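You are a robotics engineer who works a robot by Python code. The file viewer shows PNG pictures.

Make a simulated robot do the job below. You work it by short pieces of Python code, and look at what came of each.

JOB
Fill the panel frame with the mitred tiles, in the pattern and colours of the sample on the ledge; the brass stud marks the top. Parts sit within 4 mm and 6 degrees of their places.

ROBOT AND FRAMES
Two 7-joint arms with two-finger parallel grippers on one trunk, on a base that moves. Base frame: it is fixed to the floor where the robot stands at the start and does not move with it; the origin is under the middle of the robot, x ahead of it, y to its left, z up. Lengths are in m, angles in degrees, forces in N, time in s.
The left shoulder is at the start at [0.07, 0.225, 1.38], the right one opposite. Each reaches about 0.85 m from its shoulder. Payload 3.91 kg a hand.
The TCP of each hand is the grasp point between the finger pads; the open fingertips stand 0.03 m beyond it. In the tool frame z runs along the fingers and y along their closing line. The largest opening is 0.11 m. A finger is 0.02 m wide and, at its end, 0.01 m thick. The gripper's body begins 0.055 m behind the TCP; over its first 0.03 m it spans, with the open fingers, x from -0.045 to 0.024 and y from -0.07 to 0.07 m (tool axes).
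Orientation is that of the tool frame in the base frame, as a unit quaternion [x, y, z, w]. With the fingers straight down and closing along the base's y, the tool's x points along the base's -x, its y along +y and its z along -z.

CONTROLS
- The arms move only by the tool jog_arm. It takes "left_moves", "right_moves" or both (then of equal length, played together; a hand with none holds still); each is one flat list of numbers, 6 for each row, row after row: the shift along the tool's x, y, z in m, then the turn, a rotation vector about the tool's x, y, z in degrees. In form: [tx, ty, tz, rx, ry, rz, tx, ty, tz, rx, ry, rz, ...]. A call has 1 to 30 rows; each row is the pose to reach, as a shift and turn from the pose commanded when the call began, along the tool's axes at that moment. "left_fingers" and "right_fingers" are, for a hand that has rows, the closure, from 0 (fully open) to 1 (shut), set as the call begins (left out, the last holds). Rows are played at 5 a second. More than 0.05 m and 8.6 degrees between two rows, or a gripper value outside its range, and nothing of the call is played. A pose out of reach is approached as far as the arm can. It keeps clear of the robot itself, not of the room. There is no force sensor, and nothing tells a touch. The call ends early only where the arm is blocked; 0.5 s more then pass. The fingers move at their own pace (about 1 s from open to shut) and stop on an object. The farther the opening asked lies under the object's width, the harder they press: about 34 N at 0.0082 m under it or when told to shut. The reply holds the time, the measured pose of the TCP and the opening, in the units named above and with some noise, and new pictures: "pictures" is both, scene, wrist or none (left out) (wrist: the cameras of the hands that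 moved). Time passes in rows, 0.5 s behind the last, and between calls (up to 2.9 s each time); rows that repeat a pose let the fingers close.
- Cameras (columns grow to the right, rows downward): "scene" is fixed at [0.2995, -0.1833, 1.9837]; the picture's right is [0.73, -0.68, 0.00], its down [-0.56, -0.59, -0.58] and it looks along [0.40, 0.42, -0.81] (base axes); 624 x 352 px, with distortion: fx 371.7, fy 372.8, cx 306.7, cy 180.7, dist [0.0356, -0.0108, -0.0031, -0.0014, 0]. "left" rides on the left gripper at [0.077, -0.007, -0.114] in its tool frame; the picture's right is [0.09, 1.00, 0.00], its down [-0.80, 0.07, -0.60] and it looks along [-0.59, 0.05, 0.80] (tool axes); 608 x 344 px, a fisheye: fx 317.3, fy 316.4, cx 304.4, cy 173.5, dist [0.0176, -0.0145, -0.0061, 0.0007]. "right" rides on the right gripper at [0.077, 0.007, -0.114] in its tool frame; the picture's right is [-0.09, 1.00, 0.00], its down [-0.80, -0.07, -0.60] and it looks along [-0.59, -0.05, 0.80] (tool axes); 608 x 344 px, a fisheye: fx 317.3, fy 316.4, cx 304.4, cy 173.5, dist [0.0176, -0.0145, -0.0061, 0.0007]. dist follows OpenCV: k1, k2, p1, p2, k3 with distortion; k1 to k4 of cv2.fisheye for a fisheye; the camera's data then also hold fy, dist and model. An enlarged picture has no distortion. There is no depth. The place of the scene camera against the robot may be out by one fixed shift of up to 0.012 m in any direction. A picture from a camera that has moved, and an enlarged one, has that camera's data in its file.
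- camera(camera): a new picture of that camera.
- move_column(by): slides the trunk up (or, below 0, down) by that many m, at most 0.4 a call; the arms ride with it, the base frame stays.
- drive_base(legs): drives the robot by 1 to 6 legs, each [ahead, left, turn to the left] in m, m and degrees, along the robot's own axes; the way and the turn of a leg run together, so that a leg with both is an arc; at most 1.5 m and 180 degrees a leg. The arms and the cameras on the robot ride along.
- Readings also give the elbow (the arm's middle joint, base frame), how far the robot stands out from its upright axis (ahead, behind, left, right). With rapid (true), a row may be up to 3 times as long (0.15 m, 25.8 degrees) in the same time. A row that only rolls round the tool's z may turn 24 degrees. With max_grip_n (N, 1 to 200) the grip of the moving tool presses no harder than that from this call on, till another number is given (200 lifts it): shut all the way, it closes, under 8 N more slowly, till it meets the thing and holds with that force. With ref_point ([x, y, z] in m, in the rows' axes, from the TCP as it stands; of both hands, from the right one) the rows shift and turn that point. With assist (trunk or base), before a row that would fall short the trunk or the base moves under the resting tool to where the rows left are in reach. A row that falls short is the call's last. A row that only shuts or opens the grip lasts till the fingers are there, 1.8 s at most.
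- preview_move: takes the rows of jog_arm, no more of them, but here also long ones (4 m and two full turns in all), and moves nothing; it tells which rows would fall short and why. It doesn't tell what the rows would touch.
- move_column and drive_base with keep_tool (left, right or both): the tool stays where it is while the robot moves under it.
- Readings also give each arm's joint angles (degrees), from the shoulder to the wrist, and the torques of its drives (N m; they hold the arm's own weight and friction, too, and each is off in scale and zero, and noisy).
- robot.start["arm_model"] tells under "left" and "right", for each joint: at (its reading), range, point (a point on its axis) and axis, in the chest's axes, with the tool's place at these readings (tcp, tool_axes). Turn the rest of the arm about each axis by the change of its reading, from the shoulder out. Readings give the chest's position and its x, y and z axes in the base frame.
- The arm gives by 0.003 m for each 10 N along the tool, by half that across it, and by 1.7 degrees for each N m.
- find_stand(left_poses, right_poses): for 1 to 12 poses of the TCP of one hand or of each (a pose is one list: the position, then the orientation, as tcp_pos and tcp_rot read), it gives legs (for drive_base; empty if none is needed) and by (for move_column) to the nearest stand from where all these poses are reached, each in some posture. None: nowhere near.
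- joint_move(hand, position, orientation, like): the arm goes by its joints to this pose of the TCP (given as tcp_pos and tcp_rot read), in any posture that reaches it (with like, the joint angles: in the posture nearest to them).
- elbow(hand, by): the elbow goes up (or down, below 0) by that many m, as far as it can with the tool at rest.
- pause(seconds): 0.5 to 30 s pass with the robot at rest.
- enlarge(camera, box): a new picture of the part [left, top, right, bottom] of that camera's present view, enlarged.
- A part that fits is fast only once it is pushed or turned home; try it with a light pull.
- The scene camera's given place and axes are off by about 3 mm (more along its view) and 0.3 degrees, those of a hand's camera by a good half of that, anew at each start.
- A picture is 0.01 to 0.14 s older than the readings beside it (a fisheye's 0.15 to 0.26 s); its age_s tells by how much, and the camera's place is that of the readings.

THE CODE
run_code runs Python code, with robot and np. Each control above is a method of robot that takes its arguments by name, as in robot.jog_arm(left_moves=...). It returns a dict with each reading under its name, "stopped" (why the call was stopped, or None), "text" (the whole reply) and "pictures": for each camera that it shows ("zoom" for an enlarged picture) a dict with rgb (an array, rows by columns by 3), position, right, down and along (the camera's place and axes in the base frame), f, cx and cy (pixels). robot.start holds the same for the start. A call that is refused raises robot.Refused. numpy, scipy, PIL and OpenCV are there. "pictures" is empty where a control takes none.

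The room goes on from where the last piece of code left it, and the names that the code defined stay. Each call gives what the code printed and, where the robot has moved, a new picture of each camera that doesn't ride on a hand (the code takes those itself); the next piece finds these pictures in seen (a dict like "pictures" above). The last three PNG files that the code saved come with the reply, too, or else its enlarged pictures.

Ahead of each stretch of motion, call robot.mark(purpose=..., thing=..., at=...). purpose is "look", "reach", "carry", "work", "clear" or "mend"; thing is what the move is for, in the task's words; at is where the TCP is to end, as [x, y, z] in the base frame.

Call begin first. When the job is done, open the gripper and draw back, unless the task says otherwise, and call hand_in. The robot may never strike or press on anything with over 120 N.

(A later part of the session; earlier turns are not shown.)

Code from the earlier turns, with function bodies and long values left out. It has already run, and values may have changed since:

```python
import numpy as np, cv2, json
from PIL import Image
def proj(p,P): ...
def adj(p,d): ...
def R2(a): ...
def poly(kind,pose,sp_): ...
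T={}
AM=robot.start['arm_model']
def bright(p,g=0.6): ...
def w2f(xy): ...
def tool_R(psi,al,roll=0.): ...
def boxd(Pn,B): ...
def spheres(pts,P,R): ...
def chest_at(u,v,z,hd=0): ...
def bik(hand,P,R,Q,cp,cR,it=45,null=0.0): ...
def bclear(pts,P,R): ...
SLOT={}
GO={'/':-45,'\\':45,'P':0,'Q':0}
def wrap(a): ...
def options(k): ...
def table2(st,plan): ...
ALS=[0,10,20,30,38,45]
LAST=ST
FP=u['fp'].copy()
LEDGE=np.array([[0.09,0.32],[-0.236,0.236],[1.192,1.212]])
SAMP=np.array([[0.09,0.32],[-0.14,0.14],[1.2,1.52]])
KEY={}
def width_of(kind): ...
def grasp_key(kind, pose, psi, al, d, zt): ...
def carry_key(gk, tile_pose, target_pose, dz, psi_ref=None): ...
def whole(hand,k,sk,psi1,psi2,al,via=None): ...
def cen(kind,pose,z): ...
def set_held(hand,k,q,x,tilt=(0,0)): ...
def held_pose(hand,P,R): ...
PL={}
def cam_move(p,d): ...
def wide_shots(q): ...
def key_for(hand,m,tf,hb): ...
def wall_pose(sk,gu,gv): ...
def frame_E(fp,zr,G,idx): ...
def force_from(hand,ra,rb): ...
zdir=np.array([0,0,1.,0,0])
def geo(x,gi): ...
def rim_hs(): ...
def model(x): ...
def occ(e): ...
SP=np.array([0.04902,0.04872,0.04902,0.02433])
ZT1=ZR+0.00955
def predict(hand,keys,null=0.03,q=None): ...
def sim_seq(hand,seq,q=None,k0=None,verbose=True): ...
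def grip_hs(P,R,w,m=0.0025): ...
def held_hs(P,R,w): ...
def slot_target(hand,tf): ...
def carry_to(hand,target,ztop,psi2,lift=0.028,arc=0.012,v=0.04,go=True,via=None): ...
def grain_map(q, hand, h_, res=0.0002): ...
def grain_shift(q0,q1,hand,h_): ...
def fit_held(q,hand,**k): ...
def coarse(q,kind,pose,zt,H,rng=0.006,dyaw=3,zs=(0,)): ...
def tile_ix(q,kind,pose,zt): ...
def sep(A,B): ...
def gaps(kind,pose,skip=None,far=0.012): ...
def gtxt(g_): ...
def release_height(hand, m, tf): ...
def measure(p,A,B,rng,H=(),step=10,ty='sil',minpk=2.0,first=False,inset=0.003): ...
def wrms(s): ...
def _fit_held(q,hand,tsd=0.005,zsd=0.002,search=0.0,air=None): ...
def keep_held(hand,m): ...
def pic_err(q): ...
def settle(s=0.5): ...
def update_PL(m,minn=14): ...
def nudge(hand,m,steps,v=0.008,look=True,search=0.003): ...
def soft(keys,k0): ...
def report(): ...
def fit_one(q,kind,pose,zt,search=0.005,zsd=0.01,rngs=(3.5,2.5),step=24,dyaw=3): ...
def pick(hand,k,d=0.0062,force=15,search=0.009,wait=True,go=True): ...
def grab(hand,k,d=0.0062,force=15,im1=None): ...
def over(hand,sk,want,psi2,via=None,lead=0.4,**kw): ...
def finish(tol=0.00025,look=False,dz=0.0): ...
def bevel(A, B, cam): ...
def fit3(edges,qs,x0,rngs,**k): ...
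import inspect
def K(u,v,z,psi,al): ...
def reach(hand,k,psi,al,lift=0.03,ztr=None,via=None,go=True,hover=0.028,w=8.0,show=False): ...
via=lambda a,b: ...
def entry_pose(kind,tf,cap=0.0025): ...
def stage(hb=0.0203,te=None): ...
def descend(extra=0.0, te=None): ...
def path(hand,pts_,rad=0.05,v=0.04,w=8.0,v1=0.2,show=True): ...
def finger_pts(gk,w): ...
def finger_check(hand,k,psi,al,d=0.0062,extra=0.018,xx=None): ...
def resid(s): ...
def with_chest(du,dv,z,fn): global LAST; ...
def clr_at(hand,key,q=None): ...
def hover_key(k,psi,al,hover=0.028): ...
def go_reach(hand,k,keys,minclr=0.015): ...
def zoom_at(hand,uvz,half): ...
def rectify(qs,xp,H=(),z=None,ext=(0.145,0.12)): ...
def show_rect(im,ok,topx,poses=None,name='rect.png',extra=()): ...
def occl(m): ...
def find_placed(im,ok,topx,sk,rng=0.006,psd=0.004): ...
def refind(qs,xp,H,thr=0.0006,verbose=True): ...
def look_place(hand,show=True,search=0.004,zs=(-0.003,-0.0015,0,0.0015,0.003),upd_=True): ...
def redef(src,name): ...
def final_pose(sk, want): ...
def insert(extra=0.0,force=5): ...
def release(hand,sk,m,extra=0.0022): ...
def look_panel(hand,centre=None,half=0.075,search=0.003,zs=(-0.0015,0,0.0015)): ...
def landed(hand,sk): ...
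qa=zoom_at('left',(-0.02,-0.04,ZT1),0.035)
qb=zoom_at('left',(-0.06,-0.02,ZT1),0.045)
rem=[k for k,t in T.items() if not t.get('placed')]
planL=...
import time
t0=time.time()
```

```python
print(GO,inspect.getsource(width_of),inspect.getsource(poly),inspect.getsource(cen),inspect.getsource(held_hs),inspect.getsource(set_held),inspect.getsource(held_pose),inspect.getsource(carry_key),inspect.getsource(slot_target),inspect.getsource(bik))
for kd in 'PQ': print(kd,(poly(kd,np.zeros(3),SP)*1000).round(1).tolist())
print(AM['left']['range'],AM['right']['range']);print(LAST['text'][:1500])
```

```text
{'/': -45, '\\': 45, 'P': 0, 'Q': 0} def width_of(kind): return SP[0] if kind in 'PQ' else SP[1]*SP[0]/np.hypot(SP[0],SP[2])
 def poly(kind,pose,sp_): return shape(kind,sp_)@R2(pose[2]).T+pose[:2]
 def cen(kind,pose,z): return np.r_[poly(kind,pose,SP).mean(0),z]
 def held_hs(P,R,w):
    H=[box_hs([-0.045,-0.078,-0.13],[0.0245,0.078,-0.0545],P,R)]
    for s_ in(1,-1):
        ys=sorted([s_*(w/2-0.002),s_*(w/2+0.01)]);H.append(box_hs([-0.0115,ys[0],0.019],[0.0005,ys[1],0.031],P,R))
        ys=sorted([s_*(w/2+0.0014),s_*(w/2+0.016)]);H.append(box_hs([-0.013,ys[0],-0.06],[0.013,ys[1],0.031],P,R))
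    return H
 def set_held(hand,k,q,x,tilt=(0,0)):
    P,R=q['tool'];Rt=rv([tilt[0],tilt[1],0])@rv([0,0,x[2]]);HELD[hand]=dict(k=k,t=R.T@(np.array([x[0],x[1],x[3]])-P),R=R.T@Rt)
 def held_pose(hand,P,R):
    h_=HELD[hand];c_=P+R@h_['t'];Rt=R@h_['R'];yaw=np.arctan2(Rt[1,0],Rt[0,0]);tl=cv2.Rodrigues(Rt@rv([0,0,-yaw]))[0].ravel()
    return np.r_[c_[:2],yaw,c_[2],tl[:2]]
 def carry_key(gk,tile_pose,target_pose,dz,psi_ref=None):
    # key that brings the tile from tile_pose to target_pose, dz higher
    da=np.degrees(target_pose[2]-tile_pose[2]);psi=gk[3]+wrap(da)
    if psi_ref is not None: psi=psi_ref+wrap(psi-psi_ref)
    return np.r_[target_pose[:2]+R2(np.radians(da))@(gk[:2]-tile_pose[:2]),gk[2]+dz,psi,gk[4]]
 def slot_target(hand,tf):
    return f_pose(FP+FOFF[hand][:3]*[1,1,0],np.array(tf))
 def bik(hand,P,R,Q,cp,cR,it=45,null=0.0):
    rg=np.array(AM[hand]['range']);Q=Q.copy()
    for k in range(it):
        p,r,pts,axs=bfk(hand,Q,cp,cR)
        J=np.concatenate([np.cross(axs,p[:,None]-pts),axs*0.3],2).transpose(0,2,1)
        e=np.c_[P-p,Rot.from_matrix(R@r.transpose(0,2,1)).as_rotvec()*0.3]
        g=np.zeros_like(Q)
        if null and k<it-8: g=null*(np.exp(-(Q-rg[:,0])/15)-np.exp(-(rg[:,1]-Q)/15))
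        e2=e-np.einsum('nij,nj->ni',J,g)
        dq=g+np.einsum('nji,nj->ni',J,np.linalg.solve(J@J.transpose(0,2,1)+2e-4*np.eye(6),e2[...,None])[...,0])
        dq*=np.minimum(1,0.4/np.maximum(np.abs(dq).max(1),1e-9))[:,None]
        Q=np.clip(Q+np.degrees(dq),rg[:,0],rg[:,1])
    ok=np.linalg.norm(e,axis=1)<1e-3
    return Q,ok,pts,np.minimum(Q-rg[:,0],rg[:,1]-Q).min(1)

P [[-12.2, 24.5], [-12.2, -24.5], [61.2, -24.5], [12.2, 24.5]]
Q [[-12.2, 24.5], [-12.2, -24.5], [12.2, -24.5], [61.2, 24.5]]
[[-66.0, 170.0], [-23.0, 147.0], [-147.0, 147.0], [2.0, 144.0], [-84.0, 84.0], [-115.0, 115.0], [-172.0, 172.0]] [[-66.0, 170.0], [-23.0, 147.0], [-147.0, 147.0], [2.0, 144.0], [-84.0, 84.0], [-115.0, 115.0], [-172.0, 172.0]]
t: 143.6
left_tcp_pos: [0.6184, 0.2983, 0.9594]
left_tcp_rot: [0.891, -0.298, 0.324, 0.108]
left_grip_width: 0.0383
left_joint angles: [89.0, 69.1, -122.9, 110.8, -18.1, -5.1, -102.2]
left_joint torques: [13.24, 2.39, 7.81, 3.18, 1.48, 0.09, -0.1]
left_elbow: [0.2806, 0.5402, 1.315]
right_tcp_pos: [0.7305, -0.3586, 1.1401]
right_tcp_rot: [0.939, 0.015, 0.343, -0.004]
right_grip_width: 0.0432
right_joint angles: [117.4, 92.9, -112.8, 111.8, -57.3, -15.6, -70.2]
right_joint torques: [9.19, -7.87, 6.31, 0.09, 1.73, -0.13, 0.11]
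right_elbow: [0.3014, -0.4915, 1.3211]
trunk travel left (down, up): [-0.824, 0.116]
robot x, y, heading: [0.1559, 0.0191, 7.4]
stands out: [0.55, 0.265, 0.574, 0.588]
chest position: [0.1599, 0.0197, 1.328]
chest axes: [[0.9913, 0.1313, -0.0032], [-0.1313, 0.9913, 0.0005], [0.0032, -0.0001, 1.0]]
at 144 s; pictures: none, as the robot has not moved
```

```python
_gk_old=grasp_key if '_gk_old' not in globals() else _gk_old
_wo_old=width_of if '_wo_old' not in globals() else _wo_old
CORNER=[False];GOC={'P':-45,'Q':45};WC=(SP[3]+SP[2])/np.sqrt(2)
def is_corner(kind,pose,psi): return kind in 'PQ' and abs((psi-np.degrees(pose[2])+90)%180-90)>22.5
def grasp_key(kind,pose,psi,al,d,zt):
    CORNER[0]=is_corner(kind,pose,psi)
    if not CORNER[0]: return _gk_old(kind,pose,psi,al,d,zt)
    base=np.degrees(pose[2])+GOC[kind];psi=base+180*round((psi-base)/180);sg=1 if kind=='Q' else -1
    mid_=np.array([-SP[3]/2,sg*SP[0]/2])+WC/2*np.array([1,-sg])/np.sqrt(2)
    a=np.radians(max(al,0.01));fw=min(d/np.tan(a),0.019*np.cos(a));bk=d*np.tan(a);off=-(fw-bk)/3
    h_=np.array([np.cos(np.radians(psi)),np.sin(np.radians(psi))])
    return np.r_[pose[:2]+R2(pose[2])@mid_+h_*off,zt-d,psi,al]
def width_of(kind): return WC-0.0002 if (kind in 'PQ' and CORNER[0]) else _wo_old(kind)
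def options2(k,sk):
    t=T[k];th=np.degrees(t['pose'][2]-FP[2]);s_=SLOT[sk];out=[]
    for go_ in [GO[t['kind']]]+([GOC[t['kind']]] if t['kind'] in 'PQ' else []):
        for f1 in(0,180):
            for f2 in((0,180) if t['kind'] in '/\\' else (f1,)):
                p1,p2=wrap(th+go_+f1),wrap(np.degrees(s_['pose'][2])+go_+f2)
                if abs(p2)<100 and abs(p1)<140: out.append((p1,p2))
    return out
GS=np.array([[90,50,-115,90,-30,0,q7] for q7 in(-120,-20,100)],float)
def gscore(hand,poses,ch):
    Rs=np.array([tool_R(np.radians(ps),np.radians(al)) for uv,z,ps,al in poses]);Ps=np.array([np.r_[uv,z]-R@[-0.01,0,0.03] for (uv,z,ps,al),R in zip(poses,Rs)])
    n=len(GS);Rr=np.repeat(Rs,n,0);Pr=np.repeat(Ps,n,0);Q0=np.tile(GS,(len(poses),1))
    Q,ok,pts,mg=bik(hand,Pr,Rr,Q0,*ch,it=25,null=0.06);cl=bclear(pts,Pr,Rr)
    sc=np.where(ok&(Q[:,2]<-50),np.minimum(mg,cl*1000-5),-99).reshape(-1,n);i=sc.argmax(1);j=np.arange(len(poses))*n+i
    return sc.max(1),Q[j]
AL2=[10,20,30,40,50]
TASKS=[('brownG',(3,5)),('brownA',(3,5)),('greyC',(2,1)),('cream3',(2,2)),('red1',(2,3)),('blue4',(2,4)),('brownB',(2,5)),('brownA',(1,1)),('brownG',(1,1)),('blue3',(1,2)),('cream4',(1,3)),('red3',(1,4)),('greyE',(1,5))]
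def stand_table(st,hand,tasks=TASKS):
    poses=[];idx=[]
    for k,sk in tasks:
        for p1,p2 in options2(k,sk):
            if k=='brownB' and abs(p1+43)>10 and abs(p1-137)>10: continue
            for al in AL2:
                idx.append((k,sk,round(p1),round(p2),al));poses+=[(w2f(T[k]['pose']),0.935,p1,al),(SLOT[sk]['pose'][:2],0.95,p2,al)]
    sc,Q=gscore(hand,poses,chest_at(*st));sc=sc.reshape(-1,2).min(1);out={}
    for i,s_ in zip(idx,sc):
        if s_>out.get(i[:2],(-100,))[0]: out[i[:2]]=(s_,*i[2:])
    return out
t0=time.time();ST={}
for v_ in (-0.231,-0.12,0.0,0.12,0.2,0.28):
    for z_ in (1.325,1.2):
        for hand in('left','right'):
            o=ST[(-0.553,v_,z_,0,hand)]=stand_table((-0.553,v_,z_,0),hand)
            print('v%.2f z%.2f'%(v_,z_),hand[0],' '.join('%s%d%d:%d(%d,a%d)'%(k[0][0]+k[0][-1],*k[1],s_[0],s_[1],s_[3]) for k,s_ in o.items() if s_[0]>5))
print(time.time()-t0)
```

```text
v-0.23 z1.32 l gC21:44(37,a50) b424:9(-31,a40) bG11:43(60,a50) b312:29(-107,a50) c413:36(-43,a50) r314:24(-134,a20) gE15:29(-31,a50)
v-0.23 z1.32 r 
v-0.23 z1.20 l gC21:36(37,a50) b424:7(-31,a40) bG11:40(15,a50) b312:34(-107,a50) c413:38(-43,a50) r314:25(-134,a30) gE15:20(-31,a30)
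v-0.23 z1.20 r 
v-0.12 z1.32 l gC21:46(37,a50) b424:8(-31,a40) bA11:16(21,a50) bG11:37(15,a50) b312:33(-107,a50) c413:38(-43,a50) r314:26(-134,a40) gE15:21(-31,a30)
v-0.12 z1.32 r gE15:11(14,a50)
v-0.12 z1.20 l gC21:22(37,a50) c322:10(-51,a40) b424:7(-31,a40) bA11:40(21,a50) bG11:42(15,a50) b312:39(-107,a50) c413:32(-43,a40) r314:26(-134,a30) gE15:18(-31,a20)
v-0.12 z1.20 r 
v0.00 z1.32 l bG35:7(-120,a10) gC21:32(37,a50) c322:14(-51,a50) bA11:43(21,a50) bG11:40(15,a50) b312:21(-107,a50) c413:40(-43,a40) r314:5(-134,a50) gE15:18(-31,a50)
v0.00 z1.32 r r314:6(-134,a10) gE15:22(14,a50)
v0.00 z1.20 l gC21:11(37,a30) c322:13(-51,a20) bA11:43(21,a50) bG11:32(15,a50) b312:28(-107,a50) c413:32(-43,a40) r314:13(-134,a50) gE15:9(-31,a40)
v0.00 z1.20 r gC21:9(37,a50) r314:9(46,a10) gE15:17(14,a20)
v0.12 z1.32 l bG35:5(-120,a20) gC21:22(37,a50) bA11:43(21,a50) bG11:39(15,a50) c413:42(-43,a40)
v0.12 z1.32 r gC21:30(37,a50) bG11:14(60,a50) b312:13(73,a50) c413:5(-43,a50) r314:18(46,a10) gE15:21(14,a50)
v0.12 z1.20 l gC21:13(37,a40) bA11:39(21,a50) bG11:29(15,a50) c413:36(-43,a40)
v0.12 z1.20 r gC21:32(37,a50) bG11:19(60,a50) b312:15(73,a20) r314:12(46,a20) gE15:24(14,a20)
v0.20 z1.32 l bG35:5(-120,a50) bA11:32(21,a50) bG11:32(15,a50) c413:42(-43,a50)
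v0.20 z1.32 r gC21:44(37,a50) bG11:30(60,a50) b312:15(73,a50) c413:12(-43,a20) r314:16(46,a10) gE15:22(14,a20)
v0.20 z1.20 l gC21:5(37,a50) bA11:34(21,a50) bG11:17(15,a40) c413:43(-43,a50)
v0.20 z1.20 r gC21:39(82,a50) b424:9(-31,a50) bG11:31(60,a50) b312:13(73,a30) c413:14(-43,a10) r314:11(46,a30) gE15:17(14,a20)
v0.28 z1.32 l bA11:17(21,a50) bG11:17(15,a50) c413:28(-43,a50)
v0.28 z1.32 r gC21:43(37,a50) b424:22(-31,a50) bG11:43(60,a50) b312:20(73,a50) c413:14(-43,a10) r314:14(46,a10) gE15:22(14,a20)
v0.28 z1.20 l bA11:22(21,a50) bG11:14(15,a50) c413:29(-43,a50)
v0.28 z1.20 r gC21:43(37,a50) b424:14(-31,a50) bA11:6(21,a50) bG11:39(60,a50) b312:11(73,a30) c413:14(-43,a20) r314:11(46,a30) gE15:14(14,a20)
9.424667358398438
at 144 s; pictures: none, as the robot has not moved
```

```python
def options2(k,sk):
    t=T[k];th=np.degrees(t['pose'][2]-FP[2]);s_=SLOT[sk];out=[]
    for go_ in [GO[t['kind']]]+([GOC[t['kind']]] if t['kind'] in 'PQ' else []):
        for f1 in(0,180):
            for f2 in((0,180) if t['kind'] in '/\\' else (f1,)):
                out.append((wrap(th+go_+f1),wrap(np.degrees(s_['pose'][2])+go_+f2)))
    return out
AL2=[0,12,25,38,50]
HARD=[('brownG',(3,5)),('brownA',(3,5)),('greyC',(2,1)),('cream3',(2,2)),('red1',(2,3)),('blue4',(2,4)),('brownB',(2,5))]
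def stand_table(st,hand,tasks=TASKS):
    poses={};idx=[]
    def gi(uv,z,ps,al): return poses.setdefault((round(uv[0],4),round(uv[1],4),z,round(ps),al),len(poses))
    for k,sk in tasks:
        uv=w2f(T[k]['pose'])
        for p1,p2 in options2(k,sk):
            if k=='brownB' and abs(p1+43)>10: continue
            for al in AL2:
                if (abs(p1)>140 or abs(p2)>100) and al>25: continue
                if uv[0]>0.17 and abs(uv[1])<0.3 and (al<38 or abs(p1)>80): continue
                idx.append((k,sk,round(p1),round(p2),al,gi(uv,0.935,p1,al),gi(SLOT[sk]['pose'][:2],0.95,p2,al)))
    sc,Q=gscore(hand,[(p[:2],*p[2:]) for p in poses],chest_at(*st));out={}
    for i in idx:
        s_=min(sc[i[5]],sc[i[6]])
        if abs((Q[i[5],6]-Q[i[6],6]))>230: continue
        if s_>out.get(i[:2],(-100,))[0]: out[i[:2]]=(s_,*i[2:5],sc[i[5]],sc[i[6]])
    return out
import itertools
t0=time.time();ST={}
for u_,v_,z_,hd in itertools.product((-0.6,-0.53),(-0.23,-0.1,0.03,0.16,0.28),(1.2,1.32),(-20,0,20)):
    for hand in('left','right'):
        if hand=='right' and v_<0: continue
        ST[(u_,v_,z_,hd,hand)]=stand_table((u_,v_,z_,hd),hand,HARD)
    if time.time()-t0>100: print('cut',u_,v_);break
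print(time.time()-t0)
for tk in HARD:
    b=sorted([(o[tk],st) for st,o in ST.items() if tk in o],key=lambda a:-a[0][0])[:7]
    print(tk)
    for o,st in b: print('   ',st,np.round(o).astype(int))
```

```text
20.775887966156006
('brownG', (3, 5))
    (-0.53, -0.1, 1.32, 0, 'left') [  16 -165  -45    0   16   23]
    (-0.6, -0.1, 1.32, -20, 'left') [  16 -165  -45    0   16   20]
    (-0.6, 0.03, 1.32, -20, 'left') [ 15  15 135   0  18  15]
    (-0.53, 0.03, 1.32, 0, 'left') [  15 -165  -45    0   15   20]
    (-0.6, 0.03, 1.32, 0, 'left') [ 15  15 135   0  15  15]
    (-0.53, 0.03, 1.32, -20, 'left') [ 15  15 135   0  15  15]
    (-0.53, -0.1, 1.32, -20, 'left') [ 14  15 135   0  14  14]
('brownA', (3, 5))
    (-0.53, 0.03, 1.32, -20, 'left') [ 11  21 135  12  16  11]
    (-0.53, 0.16, 1.32, -20, 'left') [  8  21 135  12  22   8]
    (-0.53, 0.03, 1.2, -20, 'left') [  8  21 135  12  14   8]
    (-0.53, 0.16, 1.2, -20, 'left') [  7  21 135  12  13   7]
    (-0.53, -0.1, 1.32, -20, 'left') [  6  21 135  25  22   6]
    (-0.53, -0.1, 1.2, -20, 'left') [  4  21 135  25  24   4]
    (-0.6, 0.03, 1.2, -20, 'left') [  4  21 135  25  17   4]
('greyC', (2, 1))
    (-0.53, -0.23, 1.32, 20, 'left') [47 37  0 50 52 47]
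    (-0.6, -0.23, 1.32, 0, 'left') [47 37  0 50 47 47]
    (-0.6, 0.28, 1.2, 0, 'right') [45 37  0 50 49 45]
    (-0.6, 0.28, 1.32, 0, 'right') [45 37  0 50 45 47]
    (-0.6, -0.1, 1.32, 0, 'left') [45 37  0 50 45 50]
    (-0.6, 0.16, 1.32, 20, 'right') [45 37  0 50 45 45]
    (-0.53, -0.23, 1.32, 0, 'left') [43 37  0 50 43 44]
('cream3', (2, 2))
    (-0.53, 0.28, 1.32, 20, 'right') [ 16 -51  45  50  16  30]
    (-0.53, 0.03, 1.32, -20, 'left') [ 15 -51  45  12  26  15]
    (-0.53, 0.16, 1.32, -20, 'left') [ 15 -51  45  12  27  15]
    (-0.53, -0.1, 1.2, 0, 'left') [ 14 -51  45  25  14  15]
    (-0.6, 0.16, 1.32, -20, 'left') [ 14 -51  45  50  37  14]
    (-0.53, -0.1, 1.32, 0, 'left') [ 14 -51  45  25  16  14]
    (-0.53, 0.03, 1.2, 0, 'left') [ 14 -51  45  12  16  14]
('red1', (2, 3))
    (-0.53, -0.23, 1.2, 0, 'left') [  5 -64  45  50  14   5]
    (-0.53, 0.03, 1.2, 20, 'right') [  5 -64  45  50   5  10]
    (-0.53, -0.1, 1.2, 0, 'left') [  4 -64  45  50  12   4]
    (-0.53, 0.28, 1.2, 0, 'right') [  4 -64  45  50   4  29]
    (-0.53, 0.03, 1.2, -20, 'left') [  2 -64  45  50   2   2]
    (-0.53, 0.03, 1.32, 0, 'left') [  2 -64  45  50  14   2]
    (-0.6, -0.1, 1.2, -20, 'left') [  1 -64  45  50  11   1]
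('blue4', (2, 4))
    (-0.53, 0.28, 1.32, 0, 'right') [ 25 -31  45  50  25  30]
    (-0.6, 0.28, 1.32, 20, 'right') [ 25 -31  45  50  25  29]
    (-0.6, 0.16, 1.32, 20, 'right') [ 24 -31  45  50  27  24]
    (-0.6, 0.28, 1.2, 0, 'right') [ 16 -31  45  50  16  33]
    (-0.53, -0.23, 1.32, -20, 'left') [ 15 -31  45  50  27  15]
    (-0.53, 0.28, 1.32, 20, 'right') [ 13 -31  45  50  13  22]
    (-0.53, 0.28, 1.2, 0, 'right') [ 12 -31  45  50  12  20]
('brownB', (2, 5))
    (-0.53, 0.28, 1.32, 20, 'right') [ 15 -43  45  50  17  15]
    (-0.53, 0.03, 1.2, -20, 'left') [  7 -43  45  38  38   7]
    (-0.6, 0.03, 1.2, -20, 'left') [  6 -43  45  38  19   6]
    (-0.53, -0.1, 1.2, -20, 'left') [  5 -43  45  50  35   5]
    (-0.53, 0.03, 1.32, -20, 'left') [  5 -43  45  38  36   5]
    (-0.53, -0.1, 1.32, -20, 'left') [  4 -43  45  38  22   4]
    (-0.53, 0.28, 1.2, 20, 'right') [  2 -43  45  38   7   2]
at 144 s; pictures: none, as the robot has not moved
```

```python
COL2=[('greyC',(2,1)),('cream3',(2,2)),('red1',(2,3)),('blue4',(2,4)),('brownB',(2,5)),('brownG',(3,5))]
AL2=[0,12,25,38,45,52]
t0=time.time();ST2={}
for u_,v_,z_,hd in itertools.product((-0.6,-0.56,-0.52),(0.14,0.21,0.28,0.35),(1.2,1.27,1.34),(0,10,20,30,40)):
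    ST2[(u_,v_,z_,hd)]=stand_table((u_,v_,z_,hd),'right',COL2)
print(time.time()-t0)
def sv(o): return [o.get(tk,(-99,))[0] for tk in COL2]
for st,o in sorted(ST2.items(),key=lambda a:-sum(np.minimum(np.maximum(sv(a[1])[:5],-15),12)))[:14]:
    print(st,' '.join('%s:%d/%d(%d,a%d)'%(tk[0],o[tk][4],o[tk][5],o[tk][1],o[tk][3]) for tk in COL2 if tk in o))
print('red1');
for st,o in sorted(ST2.items(),key=lambda a:-sv(a[1])[2])[:6]: print(st,np.round(o[COL2[2]]),np.round(sv(o)))
for z_ in(1.25,1.325,1.4): print(z_,stand_table((-0.553,-0.231,z_,0),'left',[('brownG',(3,5))]))
```

```text
20.86370587348938
(-0.56, 0.28, 1.27, 20) greyC:38/35(82,a52) cream3:15/34(-51,a52) red1:0/29(-64,a52) blue4:13/21(-31,a45) brownB:11/13(-43,a52) brownG:4/6(-120,a12)
(-0.52, 0.35, 1.34, 10) greyC:39/38(37,a45) cream3:17/31(-51,a52) red1:-7/28(-64,a52) blue4:26/26(-31,a52) brownB:13/22(-43,a52) brownG:18/12(60,a0)
(-0.52, 0.28, 1.34, 20) greyC:34/33(37,a45) cream3:18/30(-51,a45) red1:-9/24(-64,a52) blue4:17/21(-31,a52) brownB:18/16(-43,a52) brownG:19/13(60,a0)
(-0.52, 0.35, 1.27, 10) greyC:37/36(82,a52) cream3:9/17(-51,a12) red1:-7/34(-64,a52) blue4:13/26(-31,a52) brownB:24/19(-43,a52) brownG:6/7(-120,a12)
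(-0.56, 0.35, 1.34, 20) greyC:37/34(37,a45) cream3:24/29(-51,a45) red1:-14/24(-64,a52) blue4:26/22(-31,a52) brownB:15/19(-43,a52) brownG:16/13(60,a0)
(-0.6, 0.35, 1.34, 30) greyC:36/31(37,a38) cream3:19/18(-51,a52) red1:-20/19(-64,a52) blue4:28/19(-31,a52) brownB:14/16(-43,a52) brownG:16/13(-165,a0)
(-0.56, 0.28, 1.34, 30) greyC:34/31(37,a45) cream3:15/22(-51,a52) red1:-20/20(-64,a52) blue4:17/18(-31,a52) brownB:15/14(-43,a45) brownG:14/13(-165,a0)
(-0.52, 0.35, 1.34, 20) greyC:32/32(37,a45) cream3:15/17(129,a12) red1:-17/22(-64,a52) blue4:20/20(-31,a52) brownB:29/17(-43,a52) brownG:18/14(60,a0)
(-0.56, 0.35, 1.34, 30) greyC:34/31(37,a38) cream3:13/17(129,a12) red1:-29/19(-64,a52) blue4:24/18(-31,a52) brownB:33/11(-43,a52) brownG:15/15(-165,a0)
(-0.52, 0.35, 1.2, 10) greyC:39/40(82,a52) cream3:12/38(129,a52) red1:-13/29(-64,a52) blue4:10/22(-31,a38) brownB:24/13(-43,a52) brownG:12/-99(-120,a0)
(-0.56, 0.21, 1.34, 40) greyC:34/31(37,a38) cream3:15/13(129,a12) red1:-27/16(-64,a52) blue4:10/16(-31,a45) brownB:13/12(-43,a45) brownG:19/15(-120,a0)
(-0.56, 0.35, 1.2, 10) greyC:39/40(82,a52) cream3:4/40(-51,a45) red1:-8/36(-64,a52) blue4:14/28(-31,a45) brownB:14/19(-43,a52) brownG:11/-99(-120,a0)
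(-0.52, 0.28, 1.34, 30) greyC:29/31(37,a38) cream3:18/14(129,a12) red1:-34/18(-64,a52) blue4:10/17(-31,a45) brownB:14/11(-43,a45) brownG:19/14(-120,a0)
(-0.6, 0.28, 1.34, 40) greyC:35/31(37,a38) cream3:12/17(-51,a12) red1:-21/17(-64,a52) blue4:22/14(-31,a52) brownB:18/9(-43,a52) brownG:15/16(-165,a0)
red1
(-0.56, 0.14, 1.27, 20) [ 14. -64.  45.  52.  14.  20.] [ 37. -99.  14.  12. -99.   7.]
(-0.56, 0.21, 1.2, 10) [ 13. -64.  45.  52.  13.  23.] [ 43. -99.  13.  13. -99.   1.]
(-0.52, 0.14, 1.2, 10) [ 13. -64.  45.  52.  13.  13.] [ 36. -99.  13.   5. -99.   7.]
(-0.52, 0.14, 1.27, 10) [ 12. -64.  45.  52.  12.  19.] [ 35. -99.  12.  10. -99.   7.]
(-0.6, 0.21, 1.2, 20) [ 12. -64.  45.  52.  12.  26.] [ 42. -99.  12.  11. -99. -99.]
(-0.52, 0.21, 1.2, 0) [ 12. -64.  45.  52.  12.  22.] [ 42. -99.  12.  13. -99.   3.]
1.25 {('brownG', (3, 5)): (np.float64(6.814792969457372), 15, 135, 12, np.float64(12.986028051856408), np.float64(6.814792969457372))}
1.325 {('brownG', (3, 5)): (np.float64(8.576338263704827), 15, 135, 12, np.float64(8.576338263704827), np.float64(11.019685621393961))}
1.4 {('brownG', (3, 5)): (np.float64(9.124806216911324), 60, -180, 25, np.float64(24.283714742756175), np.float64(9.124806216911324))}
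at 144 s; pictures: none, as the robot has not moved
```

```python
for al in (48,52):
    print('red1',al,whole('left','red1',(2,3),-64,45,al))
for z_ in (1.33,1.26,1.2,1.14):
    for du in (0,0.03):
        print(z_,du,end=' ');with_chest(du,0,z_,lambda:sim_seq('left',[('red1',(2,3),-64,45,52)],k0=KEY['left']+0.03*zdir))
for p1,p2,al in ((15,135,12),(15,135,25),(60,180,25),(60,180,10),(-120,0,0),(-165,-45,0)):
    print('brownG',p1,p2,al,end=' ');sim_seq('left',[('brownG',(3,5),p1,p2,al)],k0=KEY['left']+0.03*zdir);print('    ',whole('left','brownG',(3,5),p1,p2,al)[0][:300])
CORNER[0]=False
```

```text
red1 48 ('left hand would fall short: row 12, 13, 14, 15, 16 (row 12: the arm is stretched; short by 0.02 m and 1.0 degrees; another posture of the arm reaches the last pose; with assist the robot looks for a place from which the rows are in reach)', array([[   0.  ,   22.92,    0.05,    0.05,    0.04,   74.43,   28.3 , -122.76,   24.92,   -0.51,   56.91, -101.54],
       [   0.  ,    0.  ,    0.13,    0.31,    0.05,  121.51,   77.58,  147.  ,    2.  ,  -84.  ,    8.26, -172.  ]]), array([ 0.   , -0.055,  0.052,  0.036]))
red1 52 ('left hand would fall short: row 12, 13, 14, 15, 16 (row 12: the arm is stretched; short by 0.021 m and 2.0 degrees; another posture of the arm reaches the last pose; with assist the robot looks for a place from which the rows are in reach)', array([[   0.  ,    1.34,    0.05,    0.05,    0.03,   66.74,   18.91, -115.91,    3.34,    0.21,   67.8 , -103.45],
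       [   1.  ,   23.56,    0.14,    0.31,    0.04,   38.61,   36.45,  -58.52,   94.24,  -60.44,  -91.24,  -27.34]]), array([1.34 , 0.024, 0.054, 0.031]))
1.33 0 red1    (2, 3) a52 ok 0 mg 0 clr 0.005 [  67.   19. -116.    3.   -1.   68. -104.] [ 115.   76.  147.    2.  -84.    1. -172.]
1.33 0.03 red1    (2, 3) a52 ok 0 mg 0 clr -0.048 [  66.   19. -115.    2.    0.   70. -105.] [ 170.  -23.  -19.    2.  -84.    2. -172.]
1.26 0 red1    (2, 3) a52 ok 0 mg 0 clr -0.036 [  72.   19. -119.    2.    0.   72.  -99.] [ 170.  -19.   14.    2.  -84.   12. -172.]
1.26 0.03 red1    (2, 3) a52 ok 0 mg 0 clr -0.019 [  71.   18. -119.    2.    0.   75. -100.] [  20.   26.  -26.  108.  -73. -108.  -40.]
1.2 0 red1    (2, 3) a52 ok 0 mg 0 clr -0.004 [  85.   30. -125.   25.   -0.   65.  -96.] [ 115.   17. -135.  106.  -82.  -27.   43.]
1.2 0.03 red1    (2, 3) a52 ok 0 mg 0 clr -0.014 [  80.   22. -121.    8.   -8.   74. -103.] [ 118.   15. -138.  113.  -82.  -25.   50.]
1.14 0 red1    (2, 3) a52 ok 0 mg 0 clr -0.005 [  91.   30. -128.   25.   -0.   68.  -92.] [ 125.   18. -135.  110.  -82.  -19.   40.]
1.14 0.03 red1    (2, 3) a52 ok 0 mg 0 clr -0.015 [  91.   28. -120.   20.  -26.   70. -115.] [ 129.   17. -137.  117.  -82.  -17.   47.]
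brownG 15 135 12 brownG  (3, 5) a12 ok 0 mg 0 clr 0.056 [  79.   41. -126.   16.  -51.   36.  -80.] [  91.   33. -113.   92.  -79.    3.  103.]
     every row is in reach
brownG 15 135 25 brownG  (3, 5) a25 ok 0 mg 0 clr 0.076 [  82.   63. -113.   51.  -39.   11.  -77.] [  97.   16. -128.   79.  -80.   20.  103.]
     every row is in reach
brownG 60 180 25 brownG  (3, 5) a25 ok 0 mg 0 clr 0.015 [  80.   51. -108.   42.  -53.   -6.  -34.] [  94.   26. -124.   76.  -77.   30.  135.]
     every row is in reach
brownG 60 180 10 brownG  (3, 5) a10 ok 0 mg 0 clr -0.055 [  76.   32. -147.    9.  -40.   51.  -15.] [  88.    3. -147.   49.   84.  115.  -15.]
     left hand would fall short: row 21, 22, 23, 24, 25, 26, 27, 28 (row 21: joint 6 at its end (1 is at the shoulder); short by 0.006 m and 2.0 degrees; another posture of the arm reaches the last pose; with assist the robot looks for a place from which the rows are in reach)
brownG -120 0 0 brownG  (3, 5) a0 ok 0 mg 0 clr 0.004 [  69.   33. -147.    2.   -1.   76. -158.] [ 170.  -23.  -29.    2.  -84.   -0. -172.]
     left hand would fall short: row 10, 11, 12, 13, 14, 15, 16, 17 (row 10: joint 3, 7 at its end (1 is at the shoulder); short by 0.032 m and 7.0 degrees; another posture of the arm reaches the last pose; with assist the robot looks for a place from which the rows are in reach)
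brownG -165 -45 0 brownG  (3, 5) a0 ok 0 mg 0 clr -0.033 [ 125.   37. -147.   54.  -27.   75. -172.] [  98.   41. -122.  103.  -63.    0.  -75.]
     left hand would fall short: row 7, 8, 9, 10, 11, 12, 13, 14, 15, 16, 17, 18, 19, 20 (row 7: joint 3, 7 at its end (1 is at the shoulder); short by 0.011 m and 3.0 degrees; another posture of the arm reaches the last pose; with assist the robot looks for a place from which the rows are in reach)
at 144 s; pictures: scene
```

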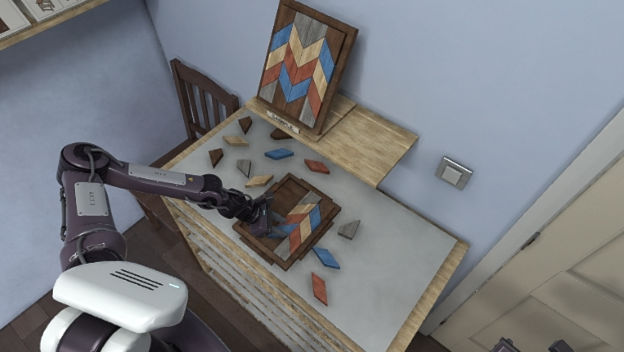

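```python
def posture_list(hand,uv,z,psi,al,st):
    R=tool_R(np.radians(psi),np.radians(al));P=np.r_[uv,z]-R@[-0.01,0,0.03];ch=chest_at(*st);out=[]
    for q3 in (-140,-125,-110,-95,-80,-65,-50,-35):
        Q,ok,pts,mg=bik(hand,P[None],R[None],np.array([[90+(q3+110)*0.6,30,q3,70,-30,(q3+110)*-1.0,psi-50]],float),*ch,it=40,null=0)
        if ok[0]:
            S=spheres(pts[0],P,R);d=np.minimum(boxd(S[:,:3],LEDGE),boxd(S[:,:3],SAMP))-S[:,3]
            out.append((Q[0].round().tolist(),round(mg[0]),round(d.min(),3),int(d.argmin()),pts[0][3].round(2).tolist()))
    return out
for st in [(-0.56,0.28,1.27,20),(-0.56,0.28,1.18,20),(-0.56,0.28,1.2,5),(-0.55,0.24,1.24,20)]:
  for al in (50,55):
    print(st,al)
    for o in posture_list('right',w2f(T['red1']['pose']),0.945,-64,al,st): print('   ',*o)
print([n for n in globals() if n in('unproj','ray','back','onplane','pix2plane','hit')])
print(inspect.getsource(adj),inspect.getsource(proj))
```

```text
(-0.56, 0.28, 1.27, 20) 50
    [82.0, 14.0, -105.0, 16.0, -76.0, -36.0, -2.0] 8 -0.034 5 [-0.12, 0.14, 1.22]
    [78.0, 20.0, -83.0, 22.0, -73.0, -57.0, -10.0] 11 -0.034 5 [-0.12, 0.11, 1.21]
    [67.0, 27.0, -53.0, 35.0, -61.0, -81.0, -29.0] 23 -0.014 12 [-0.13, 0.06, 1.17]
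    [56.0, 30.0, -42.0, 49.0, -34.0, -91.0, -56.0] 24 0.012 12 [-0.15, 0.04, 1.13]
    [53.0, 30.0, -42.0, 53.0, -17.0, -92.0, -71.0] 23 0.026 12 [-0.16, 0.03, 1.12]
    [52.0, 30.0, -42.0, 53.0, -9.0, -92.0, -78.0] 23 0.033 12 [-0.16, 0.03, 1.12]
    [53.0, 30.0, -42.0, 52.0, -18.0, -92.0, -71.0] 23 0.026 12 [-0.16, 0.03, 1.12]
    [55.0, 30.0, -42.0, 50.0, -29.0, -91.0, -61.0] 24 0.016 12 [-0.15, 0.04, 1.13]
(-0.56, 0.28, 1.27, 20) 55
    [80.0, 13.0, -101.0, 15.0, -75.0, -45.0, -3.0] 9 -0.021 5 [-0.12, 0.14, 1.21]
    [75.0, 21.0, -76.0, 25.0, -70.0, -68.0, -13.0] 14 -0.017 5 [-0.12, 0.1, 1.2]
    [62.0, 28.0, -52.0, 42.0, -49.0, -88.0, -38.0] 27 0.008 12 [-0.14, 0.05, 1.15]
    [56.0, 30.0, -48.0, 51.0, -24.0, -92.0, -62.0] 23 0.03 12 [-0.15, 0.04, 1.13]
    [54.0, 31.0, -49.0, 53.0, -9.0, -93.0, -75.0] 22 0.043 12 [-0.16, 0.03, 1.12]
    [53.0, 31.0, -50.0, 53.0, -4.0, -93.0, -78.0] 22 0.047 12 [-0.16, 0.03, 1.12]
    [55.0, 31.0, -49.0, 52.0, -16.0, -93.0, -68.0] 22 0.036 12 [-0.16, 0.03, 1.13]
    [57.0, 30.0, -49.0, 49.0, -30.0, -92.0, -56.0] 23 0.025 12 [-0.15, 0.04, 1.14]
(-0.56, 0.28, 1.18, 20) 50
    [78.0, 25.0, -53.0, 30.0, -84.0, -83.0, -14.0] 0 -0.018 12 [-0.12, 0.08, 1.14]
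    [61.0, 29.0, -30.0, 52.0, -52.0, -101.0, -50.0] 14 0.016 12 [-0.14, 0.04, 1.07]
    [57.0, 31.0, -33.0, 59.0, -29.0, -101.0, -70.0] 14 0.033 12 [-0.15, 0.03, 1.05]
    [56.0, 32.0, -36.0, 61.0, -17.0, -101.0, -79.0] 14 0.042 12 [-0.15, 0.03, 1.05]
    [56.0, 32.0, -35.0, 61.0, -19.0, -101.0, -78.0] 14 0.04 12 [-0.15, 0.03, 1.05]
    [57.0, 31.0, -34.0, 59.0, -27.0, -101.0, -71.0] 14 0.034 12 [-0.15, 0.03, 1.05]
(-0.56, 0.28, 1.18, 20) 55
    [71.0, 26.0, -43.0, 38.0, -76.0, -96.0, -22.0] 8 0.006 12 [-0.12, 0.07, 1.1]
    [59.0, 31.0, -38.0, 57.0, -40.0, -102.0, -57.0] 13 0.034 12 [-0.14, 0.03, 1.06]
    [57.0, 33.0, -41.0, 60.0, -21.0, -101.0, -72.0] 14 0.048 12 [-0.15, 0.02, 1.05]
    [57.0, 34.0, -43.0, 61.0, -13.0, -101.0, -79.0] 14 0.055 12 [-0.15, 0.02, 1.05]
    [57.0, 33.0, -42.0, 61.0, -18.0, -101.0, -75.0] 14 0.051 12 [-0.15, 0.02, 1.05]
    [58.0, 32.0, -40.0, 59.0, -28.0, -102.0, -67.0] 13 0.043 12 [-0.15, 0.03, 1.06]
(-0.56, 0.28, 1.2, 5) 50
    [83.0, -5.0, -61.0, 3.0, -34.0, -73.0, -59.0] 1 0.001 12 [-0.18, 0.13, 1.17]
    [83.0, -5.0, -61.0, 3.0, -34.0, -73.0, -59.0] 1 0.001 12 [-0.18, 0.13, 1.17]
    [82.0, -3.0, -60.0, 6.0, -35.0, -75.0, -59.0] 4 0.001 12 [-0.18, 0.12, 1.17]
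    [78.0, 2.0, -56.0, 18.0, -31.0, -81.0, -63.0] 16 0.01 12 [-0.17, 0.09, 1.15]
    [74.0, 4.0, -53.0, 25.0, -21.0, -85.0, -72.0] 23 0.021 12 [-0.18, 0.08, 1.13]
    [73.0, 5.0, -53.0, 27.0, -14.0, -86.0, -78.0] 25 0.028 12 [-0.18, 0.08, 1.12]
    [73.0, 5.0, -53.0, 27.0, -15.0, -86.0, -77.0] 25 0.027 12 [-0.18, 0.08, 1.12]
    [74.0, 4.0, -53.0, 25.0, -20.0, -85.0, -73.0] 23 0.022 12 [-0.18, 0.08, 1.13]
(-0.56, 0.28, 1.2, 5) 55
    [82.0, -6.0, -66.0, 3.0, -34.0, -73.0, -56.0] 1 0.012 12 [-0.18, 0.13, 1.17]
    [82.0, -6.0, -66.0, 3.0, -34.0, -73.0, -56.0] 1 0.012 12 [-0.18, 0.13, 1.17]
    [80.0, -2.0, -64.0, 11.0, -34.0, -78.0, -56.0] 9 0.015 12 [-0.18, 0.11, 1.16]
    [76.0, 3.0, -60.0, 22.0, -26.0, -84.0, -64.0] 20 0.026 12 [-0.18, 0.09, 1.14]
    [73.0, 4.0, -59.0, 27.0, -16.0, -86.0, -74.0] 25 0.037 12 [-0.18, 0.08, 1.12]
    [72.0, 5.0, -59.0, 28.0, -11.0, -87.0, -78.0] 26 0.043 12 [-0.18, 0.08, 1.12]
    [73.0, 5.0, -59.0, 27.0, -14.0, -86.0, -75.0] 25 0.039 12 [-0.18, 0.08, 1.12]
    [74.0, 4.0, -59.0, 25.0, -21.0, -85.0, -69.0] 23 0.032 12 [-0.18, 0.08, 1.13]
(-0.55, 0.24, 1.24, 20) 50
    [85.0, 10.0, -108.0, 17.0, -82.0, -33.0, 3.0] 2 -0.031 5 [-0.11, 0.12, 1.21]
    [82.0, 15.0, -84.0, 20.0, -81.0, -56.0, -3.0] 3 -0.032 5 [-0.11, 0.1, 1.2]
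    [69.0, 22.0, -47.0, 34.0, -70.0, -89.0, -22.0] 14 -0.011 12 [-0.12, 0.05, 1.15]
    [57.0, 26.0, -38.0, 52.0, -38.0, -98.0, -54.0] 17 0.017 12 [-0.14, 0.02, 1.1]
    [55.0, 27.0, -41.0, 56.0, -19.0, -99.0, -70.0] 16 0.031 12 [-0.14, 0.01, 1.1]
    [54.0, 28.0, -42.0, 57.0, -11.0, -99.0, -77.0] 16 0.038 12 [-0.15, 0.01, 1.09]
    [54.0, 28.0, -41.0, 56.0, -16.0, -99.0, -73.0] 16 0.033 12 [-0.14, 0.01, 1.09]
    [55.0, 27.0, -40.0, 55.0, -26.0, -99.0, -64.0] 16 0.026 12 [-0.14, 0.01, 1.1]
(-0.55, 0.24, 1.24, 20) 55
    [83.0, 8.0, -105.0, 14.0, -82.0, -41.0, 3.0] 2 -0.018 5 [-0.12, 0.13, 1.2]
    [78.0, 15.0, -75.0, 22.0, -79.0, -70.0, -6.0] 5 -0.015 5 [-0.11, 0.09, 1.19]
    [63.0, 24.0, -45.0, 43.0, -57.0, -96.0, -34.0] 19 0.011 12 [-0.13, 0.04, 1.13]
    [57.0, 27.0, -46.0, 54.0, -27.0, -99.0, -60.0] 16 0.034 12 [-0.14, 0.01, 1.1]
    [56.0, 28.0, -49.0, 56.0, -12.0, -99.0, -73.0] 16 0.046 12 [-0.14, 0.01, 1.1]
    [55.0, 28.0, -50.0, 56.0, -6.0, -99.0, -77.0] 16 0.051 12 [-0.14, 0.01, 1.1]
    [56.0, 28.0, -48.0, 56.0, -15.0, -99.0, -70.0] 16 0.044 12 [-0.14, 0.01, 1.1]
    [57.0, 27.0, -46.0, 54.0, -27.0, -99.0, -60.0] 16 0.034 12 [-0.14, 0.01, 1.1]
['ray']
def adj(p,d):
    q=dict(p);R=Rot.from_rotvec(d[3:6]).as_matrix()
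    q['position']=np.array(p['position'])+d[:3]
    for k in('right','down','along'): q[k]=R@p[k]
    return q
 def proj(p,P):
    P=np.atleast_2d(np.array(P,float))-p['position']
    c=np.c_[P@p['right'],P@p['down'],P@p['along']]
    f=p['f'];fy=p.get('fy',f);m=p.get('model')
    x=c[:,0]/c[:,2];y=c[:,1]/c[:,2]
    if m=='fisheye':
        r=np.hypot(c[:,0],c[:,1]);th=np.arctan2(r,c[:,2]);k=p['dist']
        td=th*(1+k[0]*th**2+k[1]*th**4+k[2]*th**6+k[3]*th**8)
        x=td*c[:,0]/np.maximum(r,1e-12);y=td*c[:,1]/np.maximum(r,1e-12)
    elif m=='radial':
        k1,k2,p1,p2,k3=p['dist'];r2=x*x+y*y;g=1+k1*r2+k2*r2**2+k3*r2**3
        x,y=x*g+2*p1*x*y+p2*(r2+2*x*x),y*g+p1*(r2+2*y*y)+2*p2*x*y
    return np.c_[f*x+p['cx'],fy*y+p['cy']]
at 144 s; pictures: none, as the robot has not moved
```

```python
GS=np.array([[90,50,-115,90,-30,0,q7] for q7 in(-120,-20,100)]+[[50,25,-45,70,-20,-80,-70],[55,25,-45,70,-20,-80,40]],float)
src=inspect.getsource(gscore).replace("Q[:,2]<-50","Q[:,2]<-25");redef(src,'gscore')
AL2=[0,12,25,38,45,52]
t0=time.time();ST3={}
for u_,v_,z_,hd in itertools.product((-0.6,-0.54),(-0.16,-0.08,0.0,0.08,0.16),(1.2,1.3,1.4),(-45,-30,-15,0)):
    ST3[(u_,v_,z_,hd)]=stand_table((u_,v_,z_,hd),'left',COL2)
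print(time.time()-t0)
for st,o in sorted(ST3.items(),key=lambda a:-sum(np.minimum(np.maximum(sv(a[1]),-15),14)))[:12]:
    print(st,' '.join('%s:%d/%d(%d,a%d)'%(tk[0],o[tk][4],o[tk][5],o[tk][1],o[tk][3]) for tk in COL2 if tk in o))
for i in (2,4):
  print(COL2[i])
  for st,o in sorted(ST3.items(),key=lambda a:-sv(a[1])[i])[:5]: print(st,np.round(o[COL2[i]]),np.round(sv(o)))
```

```text
29.94391131401062
(-0.54, 0.08, 1.4, -15) greyC:35/39(37,a45) cream3:34/20(-51,a38) red1:10/8(-64,a52) blue4:32/7(-31,a38) brownB:22/2(-43,a38) brownG:24/25(-165,a0)
(-0.54, -0.08, 1.4, -45) greyC:17/33(37,a52) cream3:20/15(-51,a25) red1:-2/12(-64,a52) blue4:23/14(-31,a38) brownB:5/10(-43,a38) brownG:17/18(-165,a0)
(-0.6, 0.08, 1.4, -45) greyC:31/31(37,a38) cream3:42/14(-51,a45) red1:4/6(-64,a52) blue4:20/6(-31,a38) brownB:26/4(-43,a38) brownG:22/29(-165,a12)
(-0.6, 0.16, 1.4, -45) greyC:28/52(37,a52) cream3:53/15(-51,a38) red1:3/5(-64,a52) blue4:26/5(-31,a38) brownB:38/4(-43,a38) brownG:27/23(-165,a0)
(-0.54, -0.08, 1.3, -15) greyC:36/37(37,a52) cream3:21/13(-51,a12) red1:10/1(-64,a52) blue4:27/5(-31,a38) brownB:18/5(-43,a38) brownG:13/13(15,a0)
(-0.54, 0.0, 1.3, -15) greyC:32/44(37,a52) cream3:23/14(-51,a12) red1:6/0(-64,a52) blue4:31/5(-31,a38) brownB:34/5(-43,a38) brownG:14/14(15,a0)
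(-0.54, -0.08, 1.4, -15) greyC:49/49(37,a52) cream3:30/21(-51,a38) red1:15/12(-64,a52) blue4:20/13(-31,a38) brownB:-99/9(-43,a38) brownG:25/22(15,a0)
(-0.6, 0.0, 1.4, -45) greyC:16/31(37,a38) cream3:44/14(-51,a25) red1:18/10(-64,a52) blue4:50/9(-31,a45) brownB:-99/3(-43,a38) brownG:20/22(-165,a0)
(-0.54, 0.0, 1.4, -30) greyC:41/44(37,a52) cream3:59/15(-51,a38) red1:-6/5(-64,a52) blue4:22/7(-31,a38) brownB:34/3(-43,a38) brownG:26/21(-165,a0)
(-0.6, 0.0, 1.3, -30) greyC:22/42(37,a52) cream3:21/12(-51,a12) red1:12/0(-64,a52) blue4:19/4(-31,a38) brownB:22/4(-43,a38) brownG:11/12(15,a0)
(-0.6, -0.08, 1.4, -45) greyC:20/15(37,a25) cream3:5/6(-51,a12) red1:13/14(-64,a52) blue4:50/14(-31,a45) brownB:-99/13(-43,a38) brownG:13/15(60,a25)
(-0.54, 0.08, 1.3, -30) greyC:12/13(37,a25) cream3:20/14(-51,a12) red1:3/0(-64,a52) blue4:23/4(-31,a38) brownB:47/5(-43,a38) brownG:9/17(-120,a25)
('red1', (2, 3))
(-0.54, -0.16, 1.4, -30) [ 18. -64.  45.  52.  20.  18.] [ 21. -23.  18.  18. -99.  18.]
(-0.6, -0.08, 1.4, -45) [ 14. -64.  45.  52.  14.  14.] [ 16.   5.  14.  14. -99.  14.]
(-0.54, -0.08, 1.4, -15) [ 12. -64.  45.  52.  16.  12.] [ 49.  21.  12.  14. -99.  23.]
(-0.6, 0.0, 1.4, -45) [ 10. -64.  45.  52.  18.  10.] [ 16.  14.  10.  10. -99.  20.]
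(-0.54, 0.0, 1.4, -15) [  9. -64.  45.  52.  11.   9.] [ 43.  20.   9.   9. -99.  24.]
('brownB', (2, 5))
(-0.54, 0.0, 1.2, -15) [  7. -43.  45.  38.  35.   7.] [11. 12.  2.  6.  7.  6.]
(-0.54, -0.08, 1.2, -15) [  7. -43.  45.  38.  25.   7.] [12. 10.  3.  6.  7.  6.]
(-0.54, 0.08, 1.2, -30) [  6. -43.  45.  38.  38.   6.] [-31.   7.   1.   5.   6.   7.]
(-0.54, 0.0, 1.2, -30) [  6. -43.  45.  38.  34.   6.] [-99.   5.   1.   4.   6.   5.]
(-0.54, 0.0, 1.2, 0) [  6. -43.  45.  38.  14.   6.] [23. 16. -4.  6.  6.  9.]
at 144 s; pictures: none, as the robot has not moved
```

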